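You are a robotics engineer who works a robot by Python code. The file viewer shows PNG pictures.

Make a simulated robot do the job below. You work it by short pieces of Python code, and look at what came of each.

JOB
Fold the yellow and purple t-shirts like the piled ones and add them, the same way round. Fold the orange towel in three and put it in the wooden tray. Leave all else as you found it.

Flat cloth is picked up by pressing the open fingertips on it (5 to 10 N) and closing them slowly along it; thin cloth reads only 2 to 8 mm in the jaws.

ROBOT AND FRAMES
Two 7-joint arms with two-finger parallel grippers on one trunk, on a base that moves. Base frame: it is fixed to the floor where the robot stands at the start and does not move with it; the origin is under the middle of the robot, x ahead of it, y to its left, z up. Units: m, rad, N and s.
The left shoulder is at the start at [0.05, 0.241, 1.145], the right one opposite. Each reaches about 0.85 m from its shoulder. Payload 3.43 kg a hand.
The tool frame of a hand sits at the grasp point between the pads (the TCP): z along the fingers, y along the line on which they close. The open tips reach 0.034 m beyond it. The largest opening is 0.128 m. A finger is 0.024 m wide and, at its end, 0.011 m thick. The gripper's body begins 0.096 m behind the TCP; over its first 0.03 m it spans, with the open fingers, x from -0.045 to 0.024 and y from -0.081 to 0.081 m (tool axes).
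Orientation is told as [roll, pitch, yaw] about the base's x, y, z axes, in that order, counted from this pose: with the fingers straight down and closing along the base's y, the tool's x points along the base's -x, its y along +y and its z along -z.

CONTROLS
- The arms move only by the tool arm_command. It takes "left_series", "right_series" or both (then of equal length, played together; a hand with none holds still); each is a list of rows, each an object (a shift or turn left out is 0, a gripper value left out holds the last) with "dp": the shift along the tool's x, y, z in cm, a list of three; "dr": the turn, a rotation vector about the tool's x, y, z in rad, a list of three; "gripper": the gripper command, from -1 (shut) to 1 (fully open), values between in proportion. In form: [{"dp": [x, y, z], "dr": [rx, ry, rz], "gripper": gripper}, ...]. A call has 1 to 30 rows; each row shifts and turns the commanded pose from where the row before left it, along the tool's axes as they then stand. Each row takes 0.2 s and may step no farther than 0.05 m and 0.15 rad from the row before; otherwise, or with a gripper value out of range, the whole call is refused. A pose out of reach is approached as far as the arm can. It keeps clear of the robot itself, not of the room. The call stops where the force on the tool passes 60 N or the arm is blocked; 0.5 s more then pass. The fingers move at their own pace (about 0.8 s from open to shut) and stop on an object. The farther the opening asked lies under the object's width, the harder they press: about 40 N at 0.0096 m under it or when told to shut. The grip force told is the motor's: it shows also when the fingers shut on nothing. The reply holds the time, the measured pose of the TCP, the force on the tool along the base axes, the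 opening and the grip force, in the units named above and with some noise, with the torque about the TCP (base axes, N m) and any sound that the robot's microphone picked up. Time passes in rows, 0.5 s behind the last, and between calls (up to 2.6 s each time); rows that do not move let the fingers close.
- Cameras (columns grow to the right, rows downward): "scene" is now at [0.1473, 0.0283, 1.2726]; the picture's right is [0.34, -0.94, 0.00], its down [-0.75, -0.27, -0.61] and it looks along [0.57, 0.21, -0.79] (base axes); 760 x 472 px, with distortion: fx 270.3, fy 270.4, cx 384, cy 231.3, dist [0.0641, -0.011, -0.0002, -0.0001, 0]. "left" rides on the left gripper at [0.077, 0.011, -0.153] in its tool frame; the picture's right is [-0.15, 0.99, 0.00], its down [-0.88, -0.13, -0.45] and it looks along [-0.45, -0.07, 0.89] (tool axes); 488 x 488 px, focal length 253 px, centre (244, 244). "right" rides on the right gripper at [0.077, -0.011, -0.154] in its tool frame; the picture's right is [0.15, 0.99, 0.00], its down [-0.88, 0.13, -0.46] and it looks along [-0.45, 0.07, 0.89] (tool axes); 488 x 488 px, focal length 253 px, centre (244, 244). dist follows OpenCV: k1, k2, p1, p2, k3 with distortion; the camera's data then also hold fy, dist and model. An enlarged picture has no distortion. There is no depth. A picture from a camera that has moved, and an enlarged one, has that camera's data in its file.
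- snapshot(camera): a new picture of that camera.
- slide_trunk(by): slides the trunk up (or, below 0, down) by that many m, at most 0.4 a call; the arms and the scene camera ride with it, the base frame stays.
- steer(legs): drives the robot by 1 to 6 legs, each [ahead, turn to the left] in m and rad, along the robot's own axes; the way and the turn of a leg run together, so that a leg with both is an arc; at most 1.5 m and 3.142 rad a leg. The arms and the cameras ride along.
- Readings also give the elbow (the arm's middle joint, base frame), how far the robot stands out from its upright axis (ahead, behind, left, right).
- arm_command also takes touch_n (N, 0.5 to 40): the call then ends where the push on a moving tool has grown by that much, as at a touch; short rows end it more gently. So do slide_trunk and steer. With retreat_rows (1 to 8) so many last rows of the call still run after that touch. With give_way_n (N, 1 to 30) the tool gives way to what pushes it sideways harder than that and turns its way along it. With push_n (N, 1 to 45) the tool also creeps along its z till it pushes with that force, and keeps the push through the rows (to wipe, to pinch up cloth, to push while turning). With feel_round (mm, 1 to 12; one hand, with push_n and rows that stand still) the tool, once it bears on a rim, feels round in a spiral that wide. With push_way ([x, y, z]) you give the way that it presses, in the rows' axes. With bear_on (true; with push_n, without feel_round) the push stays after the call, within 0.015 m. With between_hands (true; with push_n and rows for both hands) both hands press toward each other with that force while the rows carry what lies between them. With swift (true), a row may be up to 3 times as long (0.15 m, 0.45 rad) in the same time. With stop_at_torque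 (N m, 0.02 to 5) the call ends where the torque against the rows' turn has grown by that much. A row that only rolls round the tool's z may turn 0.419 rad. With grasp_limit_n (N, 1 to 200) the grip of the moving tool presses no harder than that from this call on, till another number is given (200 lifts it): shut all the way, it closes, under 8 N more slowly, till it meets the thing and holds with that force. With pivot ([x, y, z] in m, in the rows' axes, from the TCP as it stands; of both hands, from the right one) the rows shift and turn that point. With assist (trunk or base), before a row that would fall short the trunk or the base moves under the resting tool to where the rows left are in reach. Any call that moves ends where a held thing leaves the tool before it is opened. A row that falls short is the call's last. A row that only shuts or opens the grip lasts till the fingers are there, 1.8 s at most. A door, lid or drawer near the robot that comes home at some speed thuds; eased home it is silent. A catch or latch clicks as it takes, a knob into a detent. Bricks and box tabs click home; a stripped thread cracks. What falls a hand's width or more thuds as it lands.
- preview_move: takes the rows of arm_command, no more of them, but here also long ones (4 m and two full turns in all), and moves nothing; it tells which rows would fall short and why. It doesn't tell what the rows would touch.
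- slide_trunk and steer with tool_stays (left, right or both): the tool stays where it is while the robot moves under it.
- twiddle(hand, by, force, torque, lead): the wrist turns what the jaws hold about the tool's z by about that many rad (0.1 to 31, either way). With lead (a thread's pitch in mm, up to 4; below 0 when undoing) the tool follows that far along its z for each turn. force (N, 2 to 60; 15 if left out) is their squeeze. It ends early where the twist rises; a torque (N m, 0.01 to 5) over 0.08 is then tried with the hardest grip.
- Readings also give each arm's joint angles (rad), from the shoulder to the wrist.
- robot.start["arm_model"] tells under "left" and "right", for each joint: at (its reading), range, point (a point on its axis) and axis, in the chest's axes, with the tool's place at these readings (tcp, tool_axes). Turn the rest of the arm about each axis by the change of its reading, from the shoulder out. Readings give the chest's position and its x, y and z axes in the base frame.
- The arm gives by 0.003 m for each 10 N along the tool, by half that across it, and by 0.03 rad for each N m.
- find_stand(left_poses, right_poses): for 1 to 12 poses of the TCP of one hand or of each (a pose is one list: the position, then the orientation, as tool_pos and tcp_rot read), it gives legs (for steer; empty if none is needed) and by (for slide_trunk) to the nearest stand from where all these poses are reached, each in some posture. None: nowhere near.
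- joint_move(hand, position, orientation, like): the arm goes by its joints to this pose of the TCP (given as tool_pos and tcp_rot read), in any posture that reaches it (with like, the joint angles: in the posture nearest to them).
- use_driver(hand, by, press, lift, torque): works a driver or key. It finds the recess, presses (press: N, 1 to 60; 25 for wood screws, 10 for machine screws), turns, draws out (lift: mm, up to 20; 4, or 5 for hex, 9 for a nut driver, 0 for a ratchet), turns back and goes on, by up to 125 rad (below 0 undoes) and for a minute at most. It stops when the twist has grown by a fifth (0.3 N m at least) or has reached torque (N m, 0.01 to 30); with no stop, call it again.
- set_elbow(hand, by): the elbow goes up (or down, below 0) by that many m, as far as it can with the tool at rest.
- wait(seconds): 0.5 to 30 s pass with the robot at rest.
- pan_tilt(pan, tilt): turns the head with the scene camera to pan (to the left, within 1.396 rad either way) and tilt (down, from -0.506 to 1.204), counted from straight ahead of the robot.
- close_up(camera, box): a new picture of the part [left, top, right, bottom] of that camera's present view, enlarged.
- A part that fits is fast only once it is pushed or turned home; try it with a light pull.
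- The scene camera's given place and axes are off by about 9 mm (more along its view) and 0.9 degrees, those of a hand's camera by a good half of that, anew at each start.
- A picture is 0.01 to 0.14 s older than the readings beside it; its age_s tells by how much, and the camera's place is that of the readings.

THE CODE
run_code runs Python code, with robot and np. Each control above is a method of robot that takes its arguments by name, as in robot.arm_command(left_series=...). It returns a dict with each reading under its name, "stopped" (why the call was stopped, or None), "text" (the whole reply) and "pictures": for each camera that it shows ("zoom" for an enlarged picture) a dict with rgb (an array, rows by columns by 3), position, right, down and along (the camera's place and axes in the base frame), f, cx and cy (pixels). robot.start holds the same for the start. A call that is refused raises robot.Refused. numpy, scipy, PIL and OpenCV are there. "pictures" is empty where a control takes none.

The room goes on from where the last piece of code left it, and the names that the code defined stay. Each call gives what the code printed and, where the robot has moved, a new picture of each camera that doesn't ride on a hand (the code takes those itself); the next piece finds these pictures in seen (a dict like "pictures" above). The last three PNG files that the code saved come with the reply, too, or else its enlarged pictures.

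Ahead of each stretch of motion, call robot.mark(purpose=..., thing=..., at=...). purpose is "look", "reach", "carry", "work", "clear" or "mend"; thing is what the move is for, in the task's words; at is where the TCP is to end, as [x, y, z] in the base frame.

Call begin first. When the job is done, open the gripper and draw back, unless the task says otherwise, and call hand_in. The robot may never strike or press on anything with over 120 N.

Request:
begin()

```text
The code runs in /workdir/runs/start0.
time_s: 0.0
left_tool_pos: [0.4582, 0.2356, 0.9365]
left_tcp_rot: [-0.002, -0.002, 0.002]
left_ft_force: [0.0, 0.0, 0.0]
left_wrist_torque: [0.0, 0.0, 0.0]
left_grip_width: 0.128
left_gripper_force: 0.0
left_joint angles: [1.513, 0.866, -1.41, 1.808, 1.562, -1.691, 0.941]
left_elbow: [0.266, 0.464, 1.136]
right_tool_pos: [0.3403, -0.1501, 0.9427]
right_tcp_rot: [0.004, 0.0, -0.002]
right_ft_force: [0.0, 0.0, 0.0]
right_wrist_torque: [0.0, 0.0, 0.0]
right_grip_width: 0.128
right_gripper_force: 0.0
right_joint angles: [1.506, 0.77, -1.377, 2.225, -1.517, 1.714, -1.686]
right_elbow: [0.286, -0.443, 1.134]
trunk travel left (down, up): [-0.317, 0.084]
robot x, y, heading: [-0.0009, 0.0035, 0.0]
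stands out: [0.5, 0.28, 0.53, 0.51]
chest position: [-0.0, 0.0, 1.1455]
chest axes: [[1.0, 0.0, 0.0], [0.0, 1.0, 0.0], [0.0, 0.0, 1.0]]
head pan, tilt: [0.351, 0.918]
at 0 s; pictures: scene
```

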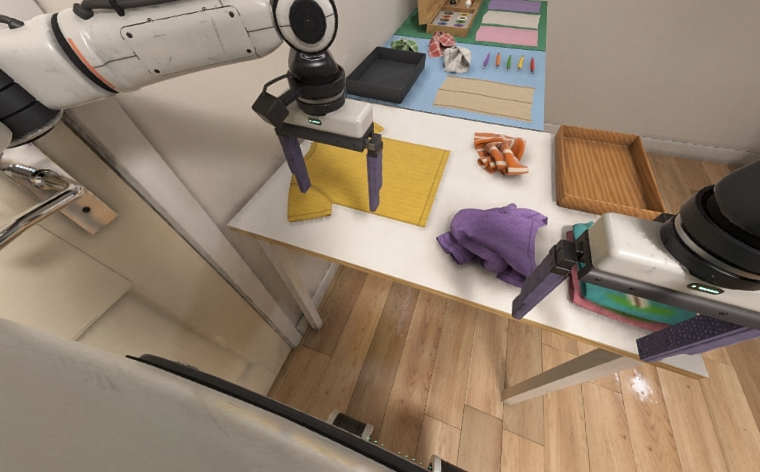

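```python
import json, os
from PIL import Image
print(os.getcwd())
print(robot.start.keys())
for k,v in robot.start.items():
    if k not in ('pictures','text'): print(k, v)
p=robot.start['pictures']['scene']
print({k:v for k,v in p.items() if k!='rgb'})
l=robot.snapshot(camera='left'); r=robot.snapshot(camera='right')
Image.fromarray(l['pictures']['left']['rgb']).save('l0.png')
Image.fromarray(r['pictures']['right']['rgb']).save('r0.png')
print({k:v for k,v in l['pictures']['left'].items() if k!='rgb'})
print(l['text'])
```

```text
/workdir/runs/start0
dict_keys(['stopped', 'text', 'time_s', 'left_tool_pos', 'left_tcp_rot', 'left_ft_force', 'left_wrist_torque', 'left_grip_width', 'left_gripper_force', 'left_joint angles', 'left_elbow', 'right_tool_pos', 'right_tcp_rot', 'right_ft_force', 'right_wrist_torque', 'right_grip_width', 'right_gripper_force', 'right_joint angles', 'right_elbow', 'trunk travel left (down, up)', 'robot x, y, heading', 'stands out', 'chest position', 'chest axes', 'head pan, tilt', 'pictures', 'arm_model'])
stopped None
time_s 0.0
left_tool_pos [0.4582, 0.2356, 0.9365]
left_tcp_rot [-0.002, -0.002, 0.002]
left_ft_force [0.0, 0.0, 0.0]
left_wrist_torque [0.0, 0.0, 0.0]
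left_grip_width 0.128
left_gripper_force 0.0
left_joint angles [1.513, 0.866, -1.41, 1.808, 1.562, -1.691, 0.941]
left_elbow [0.266, 0.464, 1.136]
right_tool_pos [0.3403, -0.1501, 0.9427]
right_tcp_rot [0.004, 0.0, -0.002]
right_ft_force [0.0, 0.0, 0.0]
right_wrist_torque [0.0, 0.0, 0.0]
right_grip_width 0.128
right_gripper_force 0.0
right_joint angles [1.506, 0.77, -1.377, 2.225, -1.517, 1.714, -1.686]
right_elbow [0.286, -0.443, 1.134]
trunk travel left (down, up) [-0.317, 0.084]
robot x, y, heading [-0.0009, 0.0035, 0.0]
stands out [0.5, 0.28, 0.53, 0.51]
chest position [-0.0, 0.0, 1.1455]
chest axes [[1.0, 0.0, 0.0], [0.0, 1.0, 0.0], [0.0, 0.0, 1.0]]
head pan, tilt [0.351, 0.918]
arm_model {'left': {'at': [1.51355, 0.86516, -1.4111, 1.80764, 1.56172, -1.69087, 0.94143], 'range': [[-1.15192, 2.96706], [-0.40143, 2.56563], [-2.56563, 2.56563], [0.03491, 2.51327], [-2.86234, 2.86234], [-2.00713, 2.00713], [-3.00197, 3.00197]], 'point': [[0.05, 0.1767, 0.0], [0.05, 0.2411, 0.0], [0.1102, 0.3119, -0.0035], [0.2659, 0.4643, -0.0092], [0.3383, 0.3992, 0.0023], [0.4579, 0.2358, 0.027], [0.458, 0.2358, -0.028]], 'axis': [[0.0, -1.0, 0.0], [0.0572, 0.0, 0.9984], [-0.6474, -0.7612, 0.0371], [0.0643, -0.1031, -0.9926], [-0.5863, 0.801, -0.1212], [-0.8069, -0.5907, -0.0002], [-0.001, 0.001, 1.0]], 'slides': [False, False, False, False, False, False, False], 'tcp': [0.4581, 0.2356, -0.209], 'tool_axes': [[-1.0, -0.0025, -0.001], [-0.0025, 1.0, -0.0011], [0.001, -0.001, -1.0]]}, 'right': {'at': [1.50622, 0.77056, -1.37776, 2.22442, -1.51652, 1.71391, -1.68599], 'range': [[-1.15192, 2.96706], [-0.40143, 2.56563], [-2.56563, 2.56563], [0.03491, 2.51327], [-2.86234, 2.86234], [-2.00713, 2.00713], [-3.00197, 3.00197]], 'point': [[0.05, -0.1768, 0.0], [0.05, -0.2412, 0.0], [0.1166, -0.3059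, -0.0043], [0.2859, -0.443, -0.0114], [0.3168, -0.3512, 0.0036], [0.3405, -0.1507, 0.0332], [0.3404, -0.1506, -0.0218]], 'axis': [[0.0, -1.0, 0.0], [-0.0645, 0.0, -0.9979], [0.716, -0.6965, -0.0463], [-0.07, -0.1377, 0.988], [0.1159, 0.9826, 0.1451], [-0.9931, 0.1171, 0.0008], [-0.0005, 0.0027, -1.0]], 'slides': [False, False, False, False, False, False, False], 'tcp': [0.3403, -0.1501, -0.2028], 'tool_axes': [[-1.0, 0.0021, 0.0005], [0.0022, 1.0, 0.0027], [-0.0005, 0.0027, -1.0]]}}
{'position': array([0.1473, 0.0283, 1.2726]), 'right': array([ 0.344, -0.939,  0.   ]), 'down': array([-0.7463, -0.2734, -0.6069]), 'along': array([ 0.5698,  0.2087, -0.7948]), 'f': 270.3, 'cx': 384.0, 'cy': 231.3, 'fy': 270.4, 'dist': array([ 0.0641, -0.011 , -0.0002, -0.0001,  0.    ]), 'model': 'radial', 'age_s': 0.018}
{'position': array([0.3821, 0.2475, 1.0896]), 'right': array([ 1.430e-01,  9.897e-01, -6.000e-04]), 'down': array([ 0.8805, -0.1269,  0.4566]), 'along': array([ 0.4518, -0.0659, -0.8896]), 'f': 253.2, 'cx': 244.0, 'cy': 244.0, 'age_s': 0.034}
taken
at 0 s; pictures: l0.png, r0.png
```

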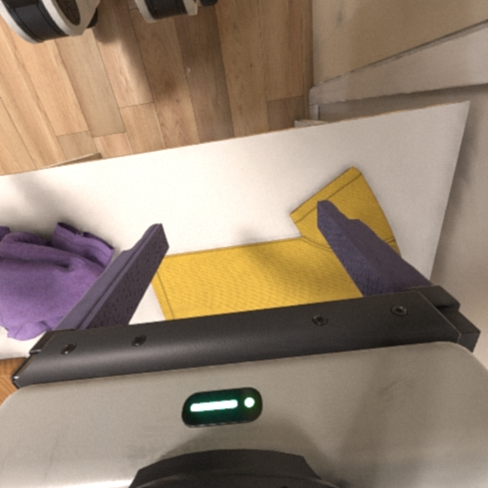

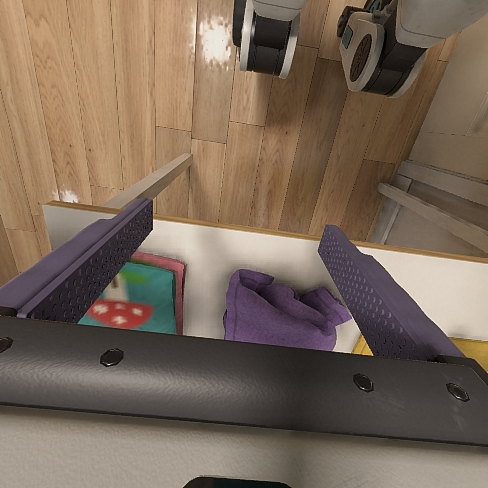

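```python
def cu(cam,box,name):
    o=robot.close_up(camera=cam,box=box)
    p=o['pictures']['zoom']
    Image.fromarray(p['rgb']).save(name)
    return p
z1=cu('scene',[260,90,470,240],'z1.png')
z2=cu('scene',[420,110,680,290],'z2.png')
z3=cu('scene',[530,190,760,380],'z3.png')
print({k:(v if k!='rgb' else v.shape) for k,v in z1.items()})
```

```text
{'position': array([0.1473, 0.0283, 1.2726]), 'right': array([ 0.344, -0.939,  0.   ]), 'down': array([-0.7463, -0.2734, -0.6069]), 'along': array([ 0.5698,  0.2087, -0.7948]), 'f': 865.3, 'cx': 439.1, 'cy': 444.6, 'age_s': 0.018, 'rgb': (473, 760, 3)}
at 0 s; pictures: z1.png, z2.png, z3.png
```

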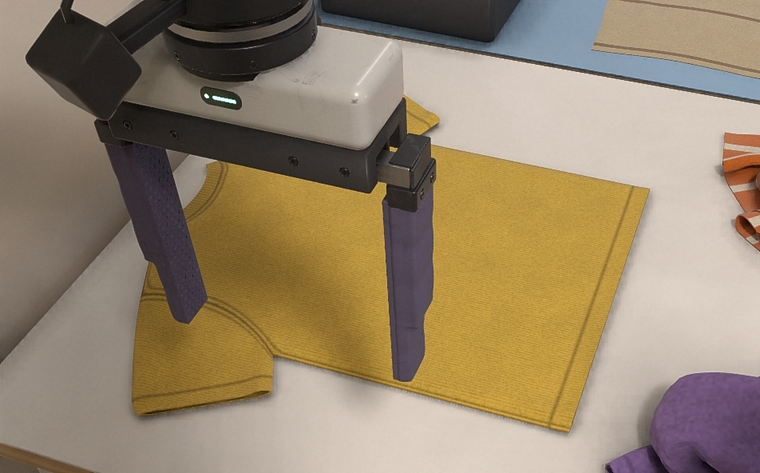

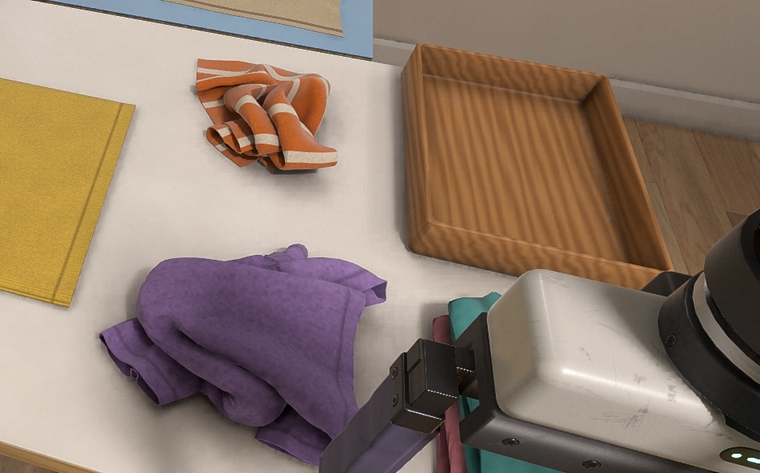

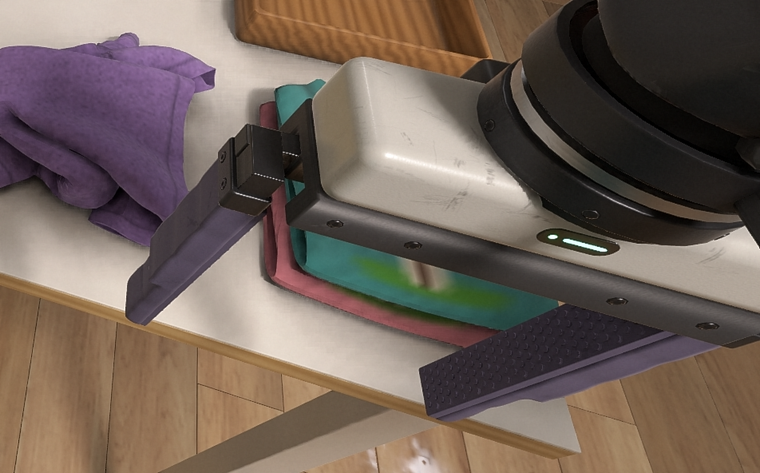

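```python
import cv2
from scipy.spatial.transform import Rotation as Rot
def ray(p,u,v):
    if 'dist' in p and p.get('dist') is not None:
        K=np.array([[p['f'],0,p['cx']],[0,p.get('fy',p['f']),p['cy']],[0,0,1.]])
        x,y=cv2.undistortPointsIter(np.array([[[u,v]]],float),K,np.array(p['dist'],float),None,None,(3,100,1e-9))[0,0]
    else:
        x=(u-p['cx'])/p['f']; y=(v-p['cy'])/p['f']
    d=np.array(p['right'])*x+np.array(p['down'])*y+np.array(p['along'])
    return np.array(p['position'],float), d/np.linalg.norm(d)
def onz(p,u,v,z):
    o,d=ray(p,u,v); return o+d*(z-o[2])/d[2]
def tri(obs):
    A=np.zeros((3,3));b=np.zeros(3)
    rs=[ray(*o) for o in obs]
    for o,d in rs:
        M=np.eye(3)-np.outer(d,d);A+=M;b+=M@o
    x=np.linalg.solve(A,b)
    return x,[np.linalg.norm(np.cross(x-o,d)) for o,d in rs]
def proj(p,X):
    X=np.atleast_2d(X)-np.array(p['position'])
    x=X@p['right'];y=X@p['down'];z=X@p['along']
    x=x/z;y=y/z
    if p.get('dist') is not None:
        k1,k2,p1,p2,k3=p['dist']; r2=x*x+y*y
        s=1+k1*r2+k2*r2**2+k3*r2**3
        x,y=x*s+2*p1*x*y+p2*(r2+2*x*x), y*s+p1*(r2+2*y*y)+2*p2*x*y
    return np.stack([p['cx']+p['f']*x,p['cy']+p.get('fy',p['f'])*y],-1)
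S0=robot.start['pictures']['scene']; L0=l['pictures']['left']; R0=r['pictures']['right']
np.set_printoptions(precision=4,suppress=True,linewidth=160)
print('near left',tri([(S0,228,224),(L0,470,101)]))
print('near right',tri([(z3,581,452),(R0,41,204)]))
print('sleeve',tri([(z1,135,415),(L0,357,167)]))
print('sleeve',tri([(z1,272,392),(L0,291,213)]))
print('armpit',tri([(z1,273,355),(L0,302,237)]))
print('pink corner',tri([(z3,268,280),(R0,186,263)]))
a=cu('left',[250,80,488,318],'z1.png'); b=cu('right',[20,170,260,410],'z2.png')
```

```text
near left (array([0.4033, 0.5042, 0.7681]), [np.float64(0.00639983899751535), np.float64(0.006399838997515272)])
near right (array([ 0.3819, -0.3686,  0.828 ]), [np.float64(0.00022332423893129796), np.float64(0.00022332423893126833)])
sleeve (array([0.456 , 0.3787, 0.7726]), [np.float64(0.004197173031308006), np.float64(0.004197173031308036)])
sleeve (array([0.5021, 0.2909, 0.7829]), [np.float64(0.0002550032698401954), np.float64(0.00025500326984025307)])
armpit (array([0.5337, 0.3034, 0.7885]), [np.float64(0.0021196761664708133), np.float64(0.0021196761664708844)])
pink corner (array([ 0.4463, -0.2112,  0.8089]), [np.float64(0.0009327316738566854), np.float64(0.0009327316738564551)])
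at 0 s; pictures: z1.png, z2.png
```

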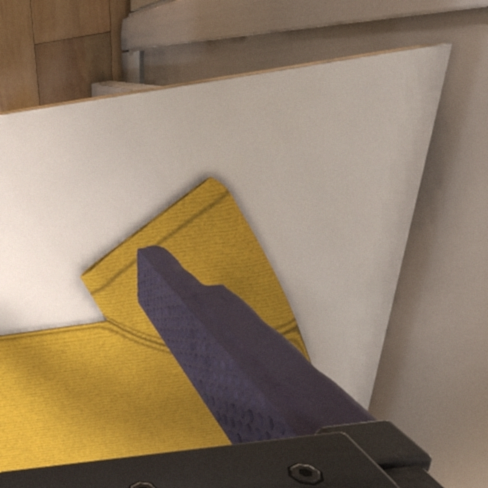

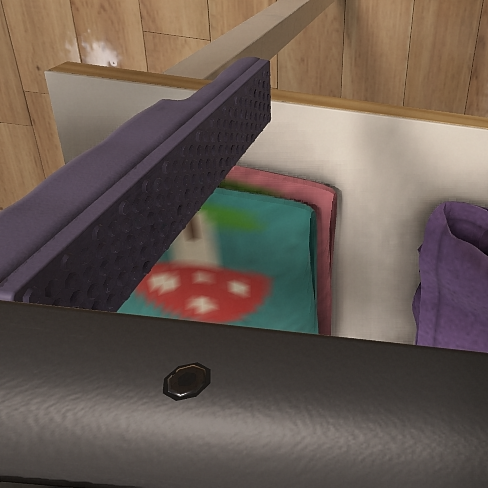

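```python
for n,(u,v) in dict(wallfloor1=(300,343),wallfloor2=(272,387),wallfloor3=(335,290),leg=(318,328),legR=(507,402)).items():
    print(n,onz(S0,u,v,0))
print('L cam floor',onz(L0,311,5,0),onz(L0,310,88,0))
print('R cam floor',onz(R0,405,160,0),onz(R0,440,60,0))
zt=0.78
for n,(u,v) in dict(NL=(228,224),NR=(708,374),FR=(640,140),far1=(400,106),far2=(545,130),tray1=(558,125),tray2=(636,135),tray3=(556,203),ysl=(288,221),yhem1=(427,226),yhem2=(450,150),purple=(495,240),towel=(500,155)).items():
    print(n,onz(S0,u,v,zt))
a=cu('scene',[0,100,240,300],'z1.png')
```

```text
wallfloor1 [0.344  0.4984 0.    ]
wallfloor2 [0.1619 0.515  0.    ]
wallfloor3 [0.6236 0.4668 0.    ]
leg [0.4282 0.4553 0.    ]
legR [ 0.4366 -0.3781  0.    ]
L cam floor [0.1004 0.508  0.    ] [0.3324 0.499  0.    ]
R cam floor [0.3324 0.5296 0.    ] [-0.0087  0.5054  0.    ]
NL [0.397  0.5011 0.78  ]
NR [ 0.4116 -0.4117  0.78  ]
FR [ 1.0675 -0.4242  0.78  ]
far1 [1.034  0.2938 0.78  ]
far2 [ 1.0414 -0.1743  0.78  ]
tray1 [ 1.0818 -0.2106  0.78  ]
tray2 [ 1.0916 -0.4177  0.78  ]
tray3 [ 0.7253 -0.205   0.78  ]
ysl [0.4516 0.3792 0.78  ]
yhem1 [0.5494 0.0691 0.78  ]
yhem2 [0.8495 0.0788 0.78  ]
purple [ 0.5623 -0.0817  0.78  ]
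towel [ 0.8729 -0.0599  0.78  ]
at 0 s; pictures: z1.png
```

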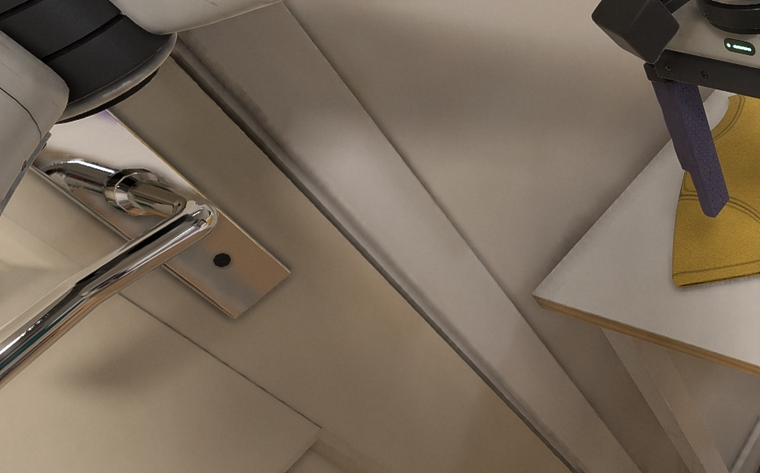

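```python
a=cu('scene',[250,240,410,400],'z1.png')
b=cu('scene',[0,0,330,200],'z2.png')
c=cu('scene',[330,0,660,200],'z3.png')
R_0=np.diag([-1.,1,-1])
def RM(rpy): return Rot.from_euler('xyz',rpy).as_matrix()@R_0
def rpy_of(R): return Rot.from_matrix(R@R_0).as_euler('xyz')
st=robot.start
for h,z in (('left',z1),('right',z3)):
    p=np.array(st[h+'_tool_pos']);R=RM(st[h+'_tcp_rot'])
    for s in (1,-1):
        print(h,s,proj(z,[p+R@np.array([x,s*y,0.034]) for x in (0.006,-0.006) for y in (0.064,0.075)]).round(1).tolist())
o=robot.preview_move(left_series=[{'dp':[0,-10,0]}])
print(o)
```

```text
left 1 [[192.0, 317.7], [176.1, 313.3], [201.8, 304.7], [186.1, 300.4]]
left -1 [[387.8, 371.1], [405.6, 375.9], [395.5, 356.7], [413.1, 361.4]]
right 1 [[124.0, 312.6], [103.0, 305.7], [125.9, 292.5], [105.2, 285.8]]
right -1 [[389.1, 399.8], [413.8, 407.9], [385.9, 376.4], [410.1, 384.2]]
{'stopped': None, 'text': 'every row is in reach', 'every row is in reach': '', 'pictures': {}}
at 0 s; pictures: scene, z1.png, z2.png, z3.png
```

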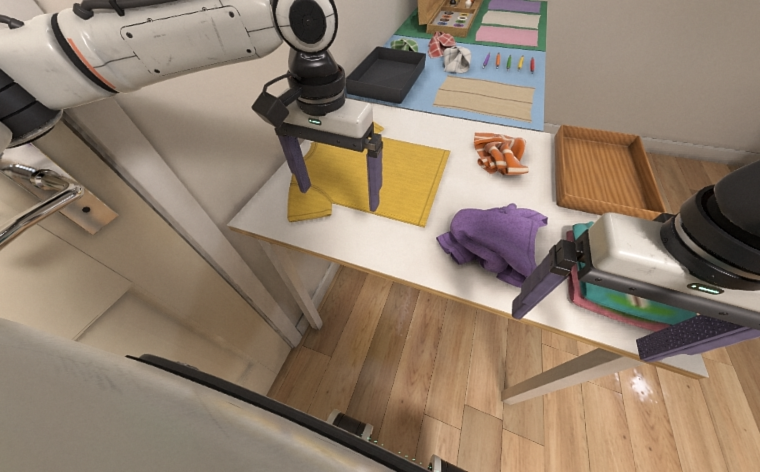

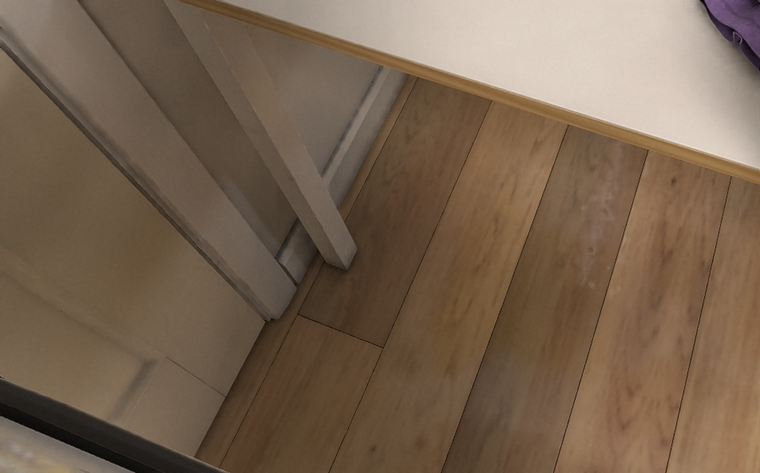

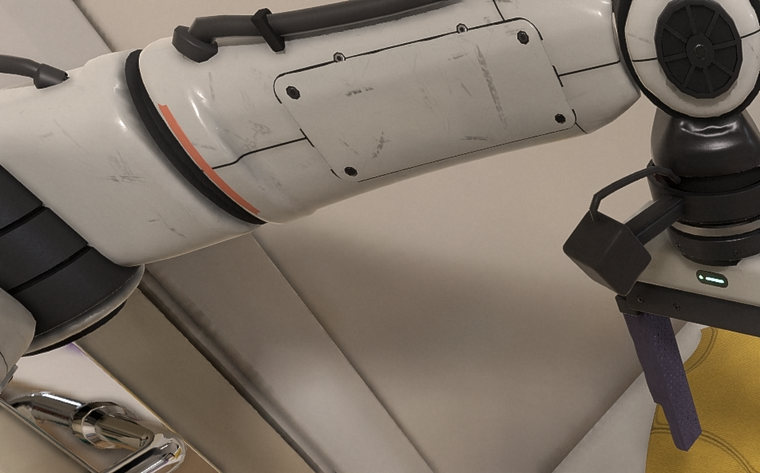

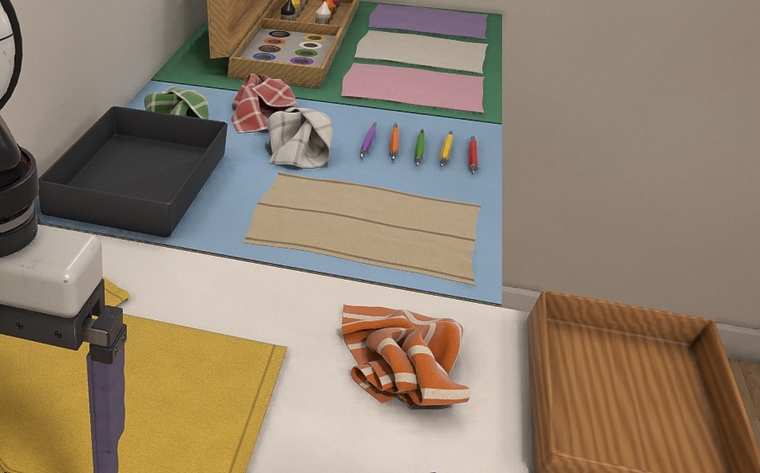

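```python
print('skirting',onz(a,315,258,0),onz(a,417,80,0),'door',onz(a,195,455,0),onz(a,266,322,0))
print('plank',onz(a,331,470,0),onz(a,492,101,0),onz(a,556,470,0),onz(a,648,151,0))
lib=r'''
import numpy as np, cv2
from PIL import Image
from scipy.spatial.transform import Rotation as Rot
from scipy.optimize import least_squares
AM=robot.start['arm_model']
def fk(hand,q):
    m=AM[hand]; R=np.eye(3); t=np.zeros(3); pts=[]
    for i in range(7):
        a=np.array(m['axis'][i]); a=a/np.linalg.norm(a); p=np.array(m['point'][i])
        pts.append(R@p+t)
        Ri=Rot.from_rotvec(a*(q[i]-m['at'][i])).as_matrix()
        t=R@(p-Ri@p)+t; R=R@Ri
    T=np.array(m['tool_axes']).T
    return R@np.array(m['tcp'])+t, R@T, np.array(pts)
def ik(hand,p,R,q0,chest,elbow=None,w=0.02):
    rg=np.array(AM[hand]['range']); cp,cR=chest
    pl=cR.T@(np.array(p)-cp); Rl=cR.T@R
    q0=np.clip(q0,rg[:,0]+1e-3,rg[:,1]-1e-3)
    def f(q):
        pp,RR,pts=fk(hand,q)
        e=[(pp-pl)*10,Rot.from_matrix(RR@Rl.T).as_rotvec()*2,(q-q0)*w]
        if elbow is not None: e.append([( (cR@pts[3]+cp)[2]-elbow)*1.0])
        return np.concatenate(e)
    s=least_squares(f,q0,bounds=(rg[:,0],rg[:,1]))
    pp,RR,pts=fk(hand,s.x)
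    return s.x,np.linalg.norm(pp-pl),np.linalg.norm(Rot.from_matrix(RR@Rl.T).as_rotvec()),cR@pts[3]+cp
'''
exec(lib)
ql=np.array(st['left_joint angles']);qr=np.array(st['right_joint angles'])
for base in ([0.15,-0.08],[0.19,-0.06]):
    ch=(np.array(base+[1.1455]),np.eye(3))
    for h,q,p,rpy in (('left',ql,[0.48,0.35,0.815],[0,0,0]),('left',ql,[0.75,0.35,0.82],[0,-0.3,0]),('left',ql,[0.92,0.35,0.815],[0,-0.6,0]),('left',ql,[0.70,0.42,0.815],[0,0,0]),('right',qr,[0.56,0.09,0.815],[0,0,0]),('right',qr,[0.84,0.09,0.815],[0,-0.5,0]),('right',qr,[0.6,0.42,0.815],[0.5,0,1.57])):
        s=ik(h,p,RM(rpy),q,ch); print(base,h,p,s[0],round(s[1],3),round(s[2],3),s[3])
```

```text
skirting [0.4201 0.4996 0.    ] [0.7609 0.4869 0.    ] door [0.1308 0.5192 0.    ] [0.3122 0.5205 0.    ]
plank [0.1786 0.338  0.    ] [0.7679 0.3454 0.    ] [0.2823 0.055  0.    ] [0.7705 0.0633 0.    ]
[0.15, -0.08] left [0.48, 0.35, 0.815] [ 1.2984  1.5692 -1.6239  2.0506  1.416  -1.2836  0.5039] 0.0 0.0 [0.2194 0.4711 1.139 ]
[0.15, -0.08] left [0.75, 0.35, 0.82] [ 1.3019  0.9558 -1.4641  1.2024  1.3867 -1.1192  0.2714] 0.0 0.0 [0.3887 0.4029 1.0957]
[0.15, -0.08] left [0.92, 0.35, 0.815] [ 1.3144  0.3654 -1.338   0.1373  1.5835 -0.7278 -0.3287] 0.012 0.048 [0.488  0.2537 1.0748]
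[0.15, -0.08] left [0.7, 0.42, 0.815] [ 1.3341  0.8926 -1.4623  0.8625  1.5079 -1.4162 -0.0332] 0.0 0.0 [0.4046 0.3901 1.0983]
[0.15, -0.08] right [0.56, 0.09, 0.815] [ 1.3461 -0.3443 -1.6163  0.9998 -1.766   1.483  -1.784 ] 0.0 0.0 [ 0.4777 -0.1977  1.0811]
[0.15, -0.08] right [0.84, 0.09, 0.815] [ 1.3023 -0.4014 -1.5726  0.4288 -2.2041  0.8967 -2.1433] 0.042 0.186 [ 0.4676 -0.1816  1.0718]
[0.15, -0.08] right [0.6, 0.42, 0.815] [ 1.2413 -0.4014 -1.6149  0.9827 -1.7147  0.7906 -3.002 ] 0.176 0.851 [ 0.4623 -0.1816  1.0549]
[0.19, -0.06] left [0.48, 0.35, 0.815] [ 1.2915  1.6584 -1.6616  2.2156  1.3622 -1.2634  0.5886] 0.0 0.0 [0.2325 0.4917 1.1457]
[0.19, -0.06] left [0.75, 0.35, 0.82] [ 1.2915  1.0707 -1.4907  1.4557  1.3309 -1.116   0.4296] 0.0 0.0 [0.4001 0.4436 1.1012]
[0.19, -0.06] left [0.92, 0.35, 0.815] [ 1.2773  0.6248 -1.4247  0.6848  1.3958 -0.771   0.0787] 0.0 0.0 [0.4926 0.3464 1.0722]
[0.19, -0.06] left [0.7, 0.42, 0.815] [ 1.3126  1.0558 -1.4812  1.1947  1.5023 -1.3983  0.1392] 0.0 0.0 [0.4048 0.4411 1.1038]
[0.19, -0.06] right [0.56, 0.09, 0.815] [ 1.3306 -0.24   -1.6228  1.2743 -1.7958  1.5088 -1.6141] 0.0 0.0 [ 0.5276 -0.2081  1.074 ]
[0.19, -0.06] right [0.84, 0.09, 0.815] [ 1.306  -0.4014 -1.5743  0.4884 -2.2153  1.0286 -2.0955] 0.018 0.09 [ 0.5078 -0.1616  1.0728]
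[0.19, -0.06] right [0.6, 0.42, 0.815] [ 1.2277 -0.4014 -1.6071  1.0208 -1.6933  0.8489 -3.002 ] 0.156 0.782 [ 0.5011 -0.1616  1.0515]
at 0 s; pictures: none, as the robot has not moved
```

```python
def ony(p,u,v,y):
    o,d=ray(p,u,v); return o+d*(y-o[1])/d[1]
print('keyhole',ony(S0,86,210,0.52),'handle',ony(S0,75,192,0.465),ony(S0,0,238,0.465),'frame',onz(a,272,320,0),onz(a,296,287,0))
for base in ([0.18,-0.04],):
    ch=(np.array(base+[1.1455]),np.eye(3))
    for ez in (1.28,1.33):
      for h,q,p,rpy in (('left',ql,[0.48,0.35,0.815],[0,0,0]),('left',ql,[0.48,0.35,0.815],[0,0.3,0]),('left',ql,[0.75,0.35,0.82],[0,-0.3,0]),('left',ql,[0.92,0.35,0.815],[0,-0.55,0]),('left',ql,[0.70,0.42,0.815],[0,0,0])):
        s=ik(h,p,RM(rpy),q,ch,elbow=ez,w=0.005); print(base,h,p,s[0],round(s[1],3),round(s[2],3),s[3])
    for h,q,p,rpy in (('right',qr,[0.56,0.1,0.815],[0,0,0]),('right',qr,[0.83,0.1,0.815],[0,-0.5,0]),('right',qr,[0.83,0.1,0.815],[0,-0.5,0.5])):
        s=ik(h,p,RM(rpy),q,ch,w=0.005); print(base,h,p,s[0],round(s[1],3),round(s[2],3),s[3])
```

```text
keyhole [0.2558 0.52   0.9675] handle [0.2518 0.465  1.0255] [0.1774 0.465  1.0271] frame [0.3177 0.5136 0.    ] [ 0.3716  0.5047 -0.    ]
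[0.18, -0.04] left [0.48, 0.35, 0.815] [-0.4843  2.1323 -0.1919  2.2245  1.5852 -0.7031  0.7361] 0.0 0.0 [0.3227 0.4655 1.2796]
[0.18, -0.04] left [0.48, 0.35, 0.815] [ 2.1078  1.2563 -2.5656  1.9783  1.7167 -1.3175  0.5818] 0.001 0.003 [0.3299 0.4925 1.1854]
[0.18, -0.04] left [0.75, 0.35, 0.82] [ 1.9629  0.8105 -2.5656  1.4426  1.8392 -0.6699  0.4681] 0.0 0.001 [0.4412 0.4182 1.2146]
[0.18, -0.04] left [0.92, 0.35, 0.815] [ 1.5915  0.4155 -2.5656  0.5793  2.5459 -0.5588 -0.1174] 0.003 0.008 [0.5183 0.3163 1.1347]
[0.18, -0.04] left [0.7, 0.42, 0.815] [ 1.9098  0.8363 -2.5656  1.1975  2.1248 -1.0112  0.0824] 0.0 0.001 [0.4392 0.4239 1.2014]
[0.18, -0.04] left [0.48, 0.35, 0.815] [-0.5997  2.4511 -0.2797  2.2245  1.8152 -0.3685  0.6512] 0.0 0.0 [0.3788 0.4028 1.3291]
[0.18, -0.04] left [0.48, 0.35, 0.815] [ 2.107   1.2531 -2.5656  1.977   1.7185 -1.3173  0.5823] 0.001 0.005 [0.3307 0.4922 1.1858]
[0.18, -0.04] left [0.75, 0.35, 0.82] [ 1.9636  0.8103 -2.5656  1.4433  1.8382 -0.6707  0.4694] 0.001 0.001 [0.4412 0.4182 1.2148]
[0.18, -0.04] left [0.92, 0.35, 0.815] [ 1.598   0.4202 -2.5656  0.5951  2.5332 -0.5505 -0.1059] 0.003 0.01 [0.5179 0.3176 1.1365]
[0.18, -0.04] left [0.7, 0.42, 0.815] [ 1.9112  0.8371 -2.5656  1.1999  2.1226 -1.0107  0.0845] 0.001 0.002 [0.4389 0.4241 1.2017]
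[0.18, -0.04] right [0.56, 0.1, 0.815] [ 1.3338 -0.2096 -1.6185  1.2811 -1.7938  1.5076 -1.6382] 0.0 0.0 [ 0.5205 -0.1971  1.0744]
[0.18, -0.04] right [0.83, 0.1, 0.815] [ 1.3084 -0.4014 -1.5709  0.4716 -2.2076  1.0389 -2.1133] 0.015 0.072 [ 0.498  -0.1416  1.0735]
[0.18, -0.04] right [0.83, 0.1, 0.815] [ 1.3281 -0.4014 -1.5732  0.3307 -1.8824  0.9027 -2.8311] 0.001 0.006 [ 0.4994 -0.1416  1.0788]
at 0 s; pictures: none, as the robot has not moved
```

```python
lib2=r'''
CUR={}
def upd(o):
    for k,v in o.items():
        if k not in ('pictures','text'): CUR[k]=v
    return o
def pose(h): return np.array(CUR[h+'_tool_pos'],float), RM(CUR[h+'_tcp_rot'])
def chest(): return np.array(CUR['chest position'],float), np.array(CUR['chest axes'],float).T
def show(o=None):
    if o is not None: print('t',o.get('time_s'),'stopped:',o.get('stopped'))
    for h in ('left','right'):
        print(h,CUR[h+'_tool_pos'],CUR[h+'_tcp_rot'],'F',CUR[h+'_ft_force'],'w',CUR[h+'_grip_width'],'gf',CUR[h+'_gripper_force'],'elb',CUR[h+'_elbow'],'q',CUR[h+'_joint angles'])
    print('base',CUR['robot x, y, heading'],'chest',CUR['chest position'],'out',CUR['stands out'])
def snap(cam,name=None):
    p=robot.snapshot(camera=cam)['pictures'][cam]
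    if name: Image.fromarray(p['rgb']).save(name)
    return p
'''
exec(lib2)
upd(robot.start)
robot.mark(purpose='reach',thing='yellow t-shirt',at=[0.645,0.21,0.9365])
o=upd(robot.steer(legs=[[0,-0.35],[0.12,0],[0.09,0.41]]))
print(o['text'])
S1=o['pictures'].get('scene')
robot.mark(purpose='look',thing='piled t-shirts and table',at=CUR['left_tool_pos'])
o=upd(robot.pan_tilt(pan=0.0,tilt=1.08))
show(o)
S2=snap('scene');L2=snap('left','l.png');R2=snap('right','r.png')
```

```text
time_s: 3.8
left_tool_pos: [0.6488, 0.2083, 0.936]
left_tcp_rot: [-0.002, 0.0, 0.065]
left_ft_force: [0.9, -1.1, 0.1]
left_wrist_torque: [0.26, 0.26, 0.06]
left_grip_width: 0.128
left_gripper_force: 0.0
left_joint angles: [1.511, 0.864, -1.41, 1.806, 1.56, -1.691, 0.941]
left_elbow: [0.443, 0.424, 1.136]
right_tool_pos: [0.5549, -0.184, 0.9431]
right_tcp_rot: [0.002, 0.0, 0.059]
right_ft_force: [-0.7, -2.2, -2.7]
right_wrist_torque: [0.05, -0.1, -0.14]
right_grip_width: 0.128
right_gripper_force: 0.1
right_joint angles: [1.506, 0.771, -1.377, 2.225, -1.515, 1.716, -1.686]
right_elbow: [0.518, -0.48, 1.134]
trunk travel left (down, up): [-0.317, 0.084]
robot x, y, heading: [0.2077, -0.0541, 0.062]
stands out: [0.51, 0.28, 0.53, 0.51]
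chest position: [0.206, -0.055, 1.1455]
chest axes: [[0.9981, 0.0621, -0.0003], [-0.0621, 0.9981, -0.0002], [0.0003, 0.0002, 1.0]]
head pan, tilt: [0.351, 0.918]
t 5.0 stopped: None
left [0.6489, 0.2083, 0.9364] [-0.002, -0.002, 0.065] F [0.8, -0.9, -0.1] w 0.128 gf 0.2 elb [0.443, 0.425, 1.136] q [1.511, 0.864, -1.41, 1.806, 1.56, -1.691, 0.941]
right [0.555, -0.184, 0.9431] [0.004, 0.0, 0.061] F [-0.7, -2.1, -2.7] w 0.128 gf 0.1 elb [0.519, -0.48, 1.134] q [1.506, 0.771, -1.377, 2.225, -1.515, 1.716, -1.686]
base [0.208, -0.0542, 0.062] chest [0.2061, -0.0553, 1.1455] out [0.51, 0.28, 0.53, 0.51]
at 5 s; pictures: scene, l.png, r.png
```

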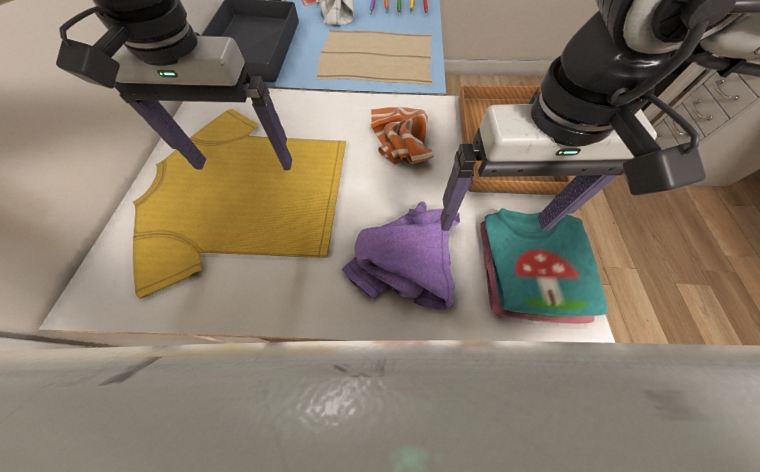

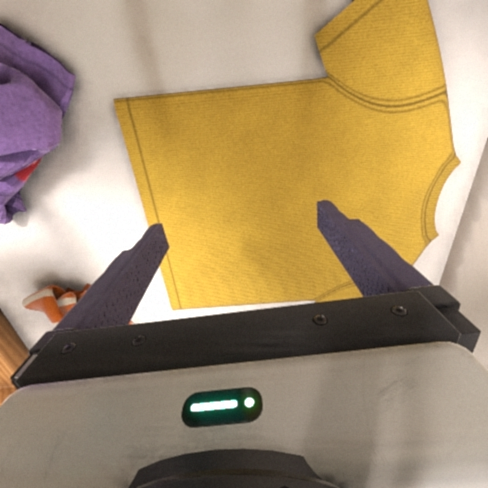

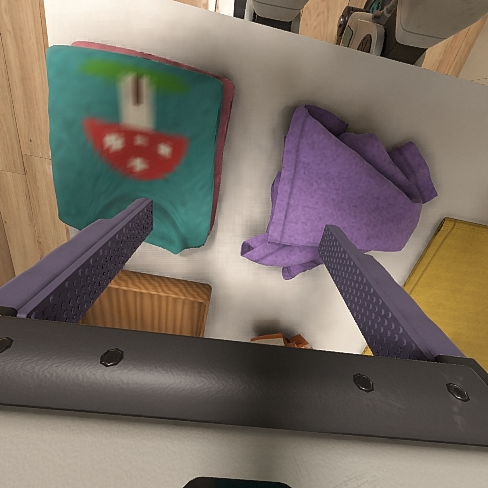

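```python
Zp=cu('scene',[465,195,625,335],'z1.png')
Zy=cu('scene',[115,100,365,305],'z2.png')
Zr=cu('right',[30,30,270,270],'z3.png')
```

```text
at 5 s; pictures: z1.png, z2.png, z3.png
```

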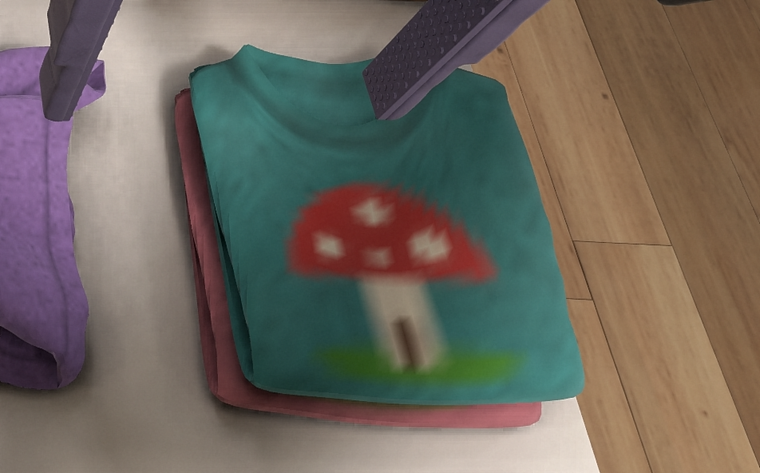

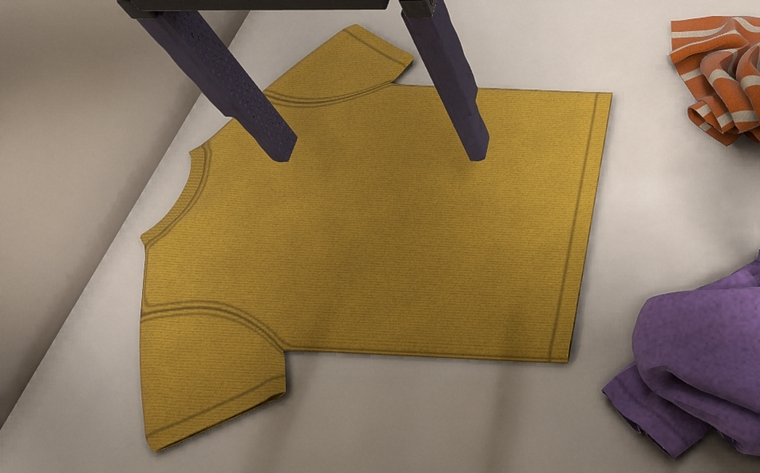

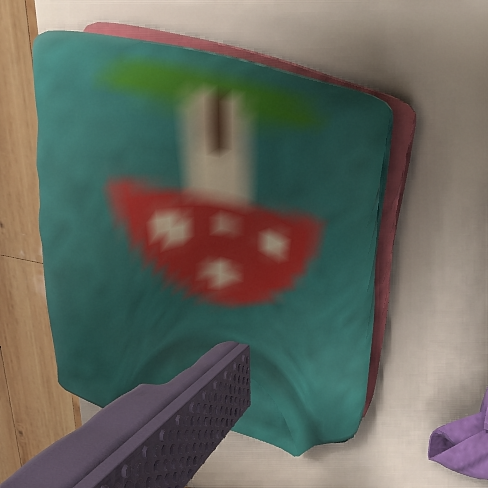

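```python
Zl1=cu('left',[120,80,360,320],'z1.png')
Zr1=cu('right',[120,130,360,370],'z2.png')
Zs1=cu('scene',[180,125,310,205],'z3.png')
```

```text
at 5 s; pictures: z1.png, z2.png, z3.png
```

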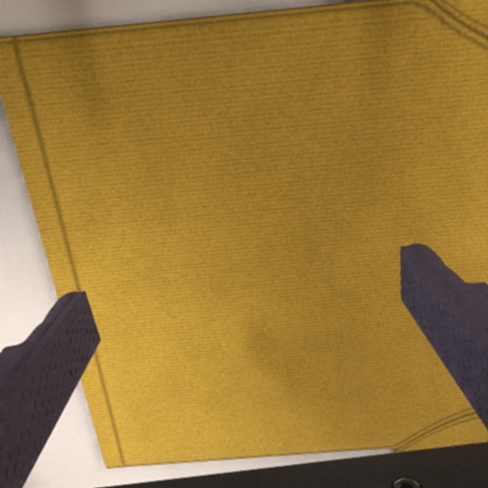

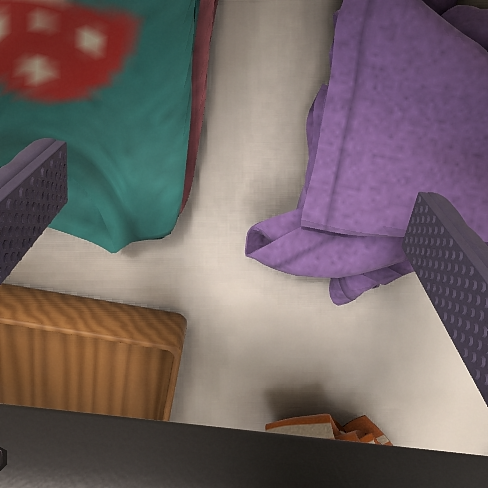

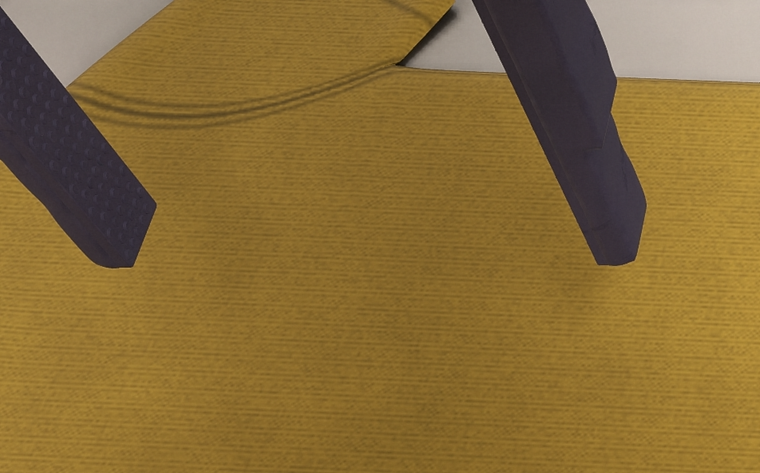

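```python
def corr(p,c):
    A=np.array([p['right'],p['down'],p['along']],float).T
    U,_,Vt=np.linalg.svd(A);A=U@Vt
    q=dict(p); q['position']=np.array(p['position'])+A@c[:3]
    B=A@Rot.from_rotvec(c[3:6]).as_matrix()
    q['right'],q['down'],q['along']=B[:,0],B[:,1],B[:,2]
    return q
views={'S0':(S0,0),'z1':(z1,0),'z3':(z3,0),'S2':(S2,0),'Zy':(Zy,0),'Zp':(Zp,0),'Zs1':(Zs1,0),'L0':(L0,1),'L2':(L2,1),'Zl1':(Zl1,1),'R0':(R0,2),'R2':(R2,2),'Zr':(Zr,2),'Zr1':(Zr1,2)}
pts={'A':[('z1',134,412),('L0',357,167),('Zy',151,450)],
'B':[('z1',272,391),('L0',291,213),('Zy',285,392),('L2',315,35)],
'C':[('z1',273,355),('L0',302,237),('Zy',284,350),('L2',327,78)],
'D':[('z1',570,432),('Zy',568,362),('L2',114,99),('R2',443,217)],
'E':[('z1',650,188),('Zy',612,93),('Zl1',107,467)],
'F':[('Zy',140,238),('L2',461,162)],
'G':[('Zy',189,152),('L2',439,235)],
'H':[('Zy',141,316),('L2',447,91),('z1',141,293)],
'I':[('z1',439,121),('Zy',414,59)],
'J':[('Zs1',397,64),('Zl1',395,449)],
'NL':[('S0',228,224),('L0',470,101),('S2',40,329)],
'ct':[('Zp',245,45),('Zr',297,455)],
'm1':[('Zp',372,210),('Zr',220,272)],'m2':[('Zp',328,243),('Zr',272,243)],'m3':[('Zp',428,245),('Zr',170,228)],'m4':[('Zp',377,257),('Zr',226,222)],
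'NR':[('z3',581,452),('R0',41,204)],
}
def tip(state,h,x,y): return np.array(state[h+'_tool_pos'])+RM(state[h+'_tcp_rot'])@np.array([x*0.012,y*0.064,0.034])
st2=dict(CUR)
known=[('Zl1',84,292,tip(st2,'left',1,-1)),('Zl1',101,340,tip(st2,'left',-1,-1)),('Zl1',401,248,tip(st2,'left',1,1)),('Zl1',401,297,tip(st2,'left',-1,1)),
('Zr1',67,143,tip(st2,'right',1,-1)),('Zr1',67,202,tip(st2,'right',-1,-1)),('Zr1',417,193,tip(st2,'right',1,1)),('Zr1',404,243,tip(st2,'right',-1,1)),
('Zs1',133,266,tip(st2,'left',1,1)),('Zs1',157,205,tip(st2,'left',-1,1)),('Zs1',598,265,tip(st2,'left',1,-1)),
('Zp',378,120,tip(st2,'right',1,-1)),('Zp',362,74,tip(st2,'right',-1,-1)),('Zp',72,118,tip(st2,'right',1,1)),
('z1',188,324,tip(st,'left',1,1)),('z1',207,300,tip(st,'left',-1,1)),('z1',393,379,tip(st,'left',1,-1)),
('z3',145,325,tip(st,'right',1,1)),('z3',426,414,tip(st,'right',1,-1)),('z3',419,368,tip(st,'right',-1,-1))]
names=list(pts)
X0=np.array([tri([(views[v][0],u,w) for v,u,w in pts[n]])[0] for n in names])
def res(x,verbose=False):
    C=x[:18].reshape(3,6); zc=x[18]; X=x[19:].reshape(-1,3)
    V={k:corr(p,C[i]) for k,(p,i) in views.items()}
    r=[C[0,:3]/0.007,C[0,3:]/0.012,C[1,:3]/0.004,C[1,3:]/0.007,C[2,:3]/0.004,C[2,3:]/0.007]
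    for n,P in zip(names,X):
        for v,u,w in pts[n]:
            e=(proj(V[v],P)[0]-[u,w])/V[v]['f']/0.003; r.append(e)
            if verbose: print(n,v,e.round(1))
        if n in 'CDEFGHJ': r.append([(P[2]-zc)/0.002])
    for v,u,w,P in known:
        e=(proj(V[v],P)[0]-[u,w])/V[v]['f']/0.004; r.append(e)
        if verbose: print('tip',v,e.round(1))
    return np.concatenate(r)
s=least_squares(res,np.concatenate([np.zeros(18),[0.785],X0.ravel()]),loss='soft_l1')
res(s.x,True)
CAL=s.x[:18].reshape(3,6);print(CAL,s.x[18])
for n,P in zip(names,s.x[19:].reshape(-1,3)): print(n,P)
```

```text
A z1 [ 0.1 -0.2]
A L0 [ 0.  -0.3]
A Zy [ 0.1 -0.3]
B z1 [-0.7  0.5]
B L0 [-0.8  1.1]
B Zy [0.3 0.6]
B L2 [ 0.6 -0. ]
C z1 [ 0.8 -0.5]
C L0 [ 0.2 -0.2]
C Zy [ 0.8 -0.3]
C L2 [ 0.3 -0.3]
D z1 [-0.3 -0.3]
D Zy [-0.1  0.2]
D L2 [-0.1  0.3]
D R2 [ 0.  -0.4]
E z1 [-0.1  0. ]
E Zy [-0.1  0.1]
E Zl1 [-0.1  0.1]
F Zy [ 0.3 -0.6]
F L2 [ 0.1 -0.3]
G Zy [ 0.1 -0.1]
G L2 [ 0.  -0.1]
H Zy [ 0.1 -0. ]
H L2 [0.2 0.1]
H z1 [0.2 0.6]
I z1 [0. 0.]
I Zy [-0. -0.]
J Zs1 [0.1 0.2]
J Zl1 [0.1 0.1]
NL S0 [-0.1  0.2]
NL L0 [-0.1  0.3]
NL S2 [-0.2  0.2]
ct Zp [-0.  -0.1]
ct Zr [-0. -0.]
m1 Zp [0.1 0.1]
m1 Zr [0.  0.1]
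m2 Zp [0.4 0.5]
m2 Zr [0.2 0.3]
m3 Zp [-0.3 -0.2]
m3 Zr [-0.1 -0.1]
m4 Zp [0. 0.]
m4 Zr [0. 0.]
NR z3 [-0.  -0.1]
NR R0 [-0.  -0.1]
tip Zl1 [ 0.3 -1. ]
tip Zl1 [0.1 0.5]
tip Zl1 [-0.8 -1.9]
tip Zl1 [-0.3  1.2]
tip Zr1 [ 0.1 -0.8]
tip Zr1 [0.5 0.5]
tip Zr1 [ 0.4 -0.8]
tip Zr1 [-2.   2.2]
tip Zs1 [-0.5  0.3]
tip Zs1 [-0.3 -0.4]
tip Zs1 [-1.  -0.2]
tip Zp [-0.6 -0.1]
tip Zp [-0.5 -0.9]
tip Zp [-0.3  0.7]
tip z1 [ 0.4 -0. ]
tip z1 [ 0.6 -0.8]
tip z1 [-0.1 -0.4]
tip z3 [1.1 0.6]
tip z3 [0.1 0.6]
tip z3 [-0.4 -0.3]
[[-0.0086  0.0003  0.0119  0.0011  0.0055  0.0095]
 [ 0.0009 -0.0009 -0.0108  0.0001  0.0078  0.0058]
 [ 0.0034 -0.0025  0.0109  0.0024  0.0018 -0.0011]] 0.7799141394378188
A [0.4541 0.3812 0.7798]
B [0.503  0.2962 0.7804]
C [0.54   0.3105 0.7796]
D [0.5409 0.0796 0.7802]
E [0.8397 0.0803 0.7798]
F [0.6406 0.4799 0.7796]
G [0.7396 0.4793 0.7799]
H [0.563  0.4412 0.7803]
I [0.8799 0.2977 0.7782]
J [0.8419 0.3099 0.78  ]
NL [0.4005 0.5002 0.781 ]
ct [ 0.6479 -0.246   0.8106]
m1 [ 0.546  -0.2916  0.8186]
m2 [ 0.5273 -0.2675  0.8164]
m3 [ 0.5309 -0.3177  0.814 ]
m4 [ 0.5223 -0.2904  0.8155]
NR [ 0.3953 -0.3841  0.7909]
at 5 s; pictures: none, as the robot has not moved
```

```python
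lib3=r'''
CI={'scene':0,'left':1,'right':2}
def csnap(cam,name=None): return corr(snap(cam,name),CAL[CI[cam]])
def czoom(cam,box,name=None):
    p=robot.close_up(camera=cam,box=[int(b) for b in box])['pictures']['zoom']
    if name: Image.fromarray(p['rgb']).save(name)
    return corr(p,CAL[CI[cam]])
def ortho(ps,z,xr,yr,name=None,s=1500,grid=0.05,marks=None):
    if isinstance(ps,dict): ps=[ps]
    H=int((xr[1]-xr[0])*s);W=int((yr[1]-yr[0])*s)
    xs=xr[1]-(np.arange(H)+.5)/s; ys=yr[1]-(np.arange(W)+.5)/s
    P=np.stack([np.repeat(xs,W),np.tile(ys,H),np.full(H*W,z)],1)
    im=np.zeros((H,W,3),np.uint8)
    for p in ps:
        uv=proj(p,P).astype(np.float32).reshape(H,W,2)
        h,w=p['rgb'].shape[:2]
        ok=(uv[...,0]>=0)&(uv[...,0]<=w-1)&(uv[...,1]>=0)&(uv[...,1]<=h-1)&(((P-p['position'])@p['along']).reshape(H,W)>0.02)
        t=cv2.remap(np.ascontiguousarray(p['rgb']),uv[...,0],uv[...,1],cv2.INTER_CUBIC)
        im[ok]=t[ok]
    raw=im.copy()
    if grid:
        ov=im.copy()
        for x in np.arange(np.ceil(xr[0]/grid),xr[1]/grid)*grid:
            v=int((xr[1]-x)*s);cv2.line(ov,(0,v),(W,v),(0,0,255),1)
        for y in np.arange(np.ceil(yr[0]/grid),yr[1]/grid)*grid:
            u=int((yr[1]-y)*s);cv2.line(ov,(u,0),(u,H),(0,0,255),1)
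        im=cv2.addWeighted(im,0.75,ov,0.25,0)
        for x in np.arange(np.ceil(xr[0]/grid),xr[1]/grid)*grid:
            cv2.putText(im,'%.2f'%x,(2,int((xr[1]-x)*s)-2),0,0.42,(0,0,200),1,cv2.LINE_AA)
        for y in np.arange(np.ceil(yr[0]/grid),yr[1]/grid)*grid:
            cv2.putText(im,'%.2f'%y,(int((yr[1]-y)*s)+2,12),0,0.42,(0,0,200),1,cv2.LINE_AA)
    for m in (marks or []):
        cv2.circle(im,(int((yr[1]-m[1])*s),int((xr[1]-m[0])*s)),4,(255,0,0),1)
    if name: Image.fromarray(im).save(name)
    return raw
def zoombox(z,xr,yr,cam='scene'):
    p=csnap(cam); h,w=p['rgb'].shape[:2]
    uv=proj(p,[[x,y,z] for x in xr for y in yr])
    b=[max(0,uv[:,0].min()),max(0,uv[:,1].min()),min(w,uv[:,0].max()),min(h,uv[:,1].max())]
    return p,czoom(cam,b)
def top(z,xr,yr,name,s=1500,cam='scene',**k):
    p,zz=zoombox(z,xr,yr,cam); ortho([p,zz],z,xr,yr,name,s=s,**k); return zz
'''
exec(lib3)
S2c=corr(S2,CAL[0]); 
ortho([S2c,corr(Zy,CAL[0])],0.78,(0.38,1.12),(-0.48,0.54),'o1.png',s=1000)
ortho([S2c,corr(Zp,CAL[0])],0.812,(0.42,0.70),(-0.43,-0.15),'o2.png',s=2500,grid=0.02)
ortho([corr(R2,CAL[2]),corr(Zr,CAL[2])],0.812,(0.42,0.70),(-0.43,-0.15),'o3.png',s=2500,grid=0.02)
```

```text
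at 5 s; pictures: o1.png, o2.png, o3.png
```

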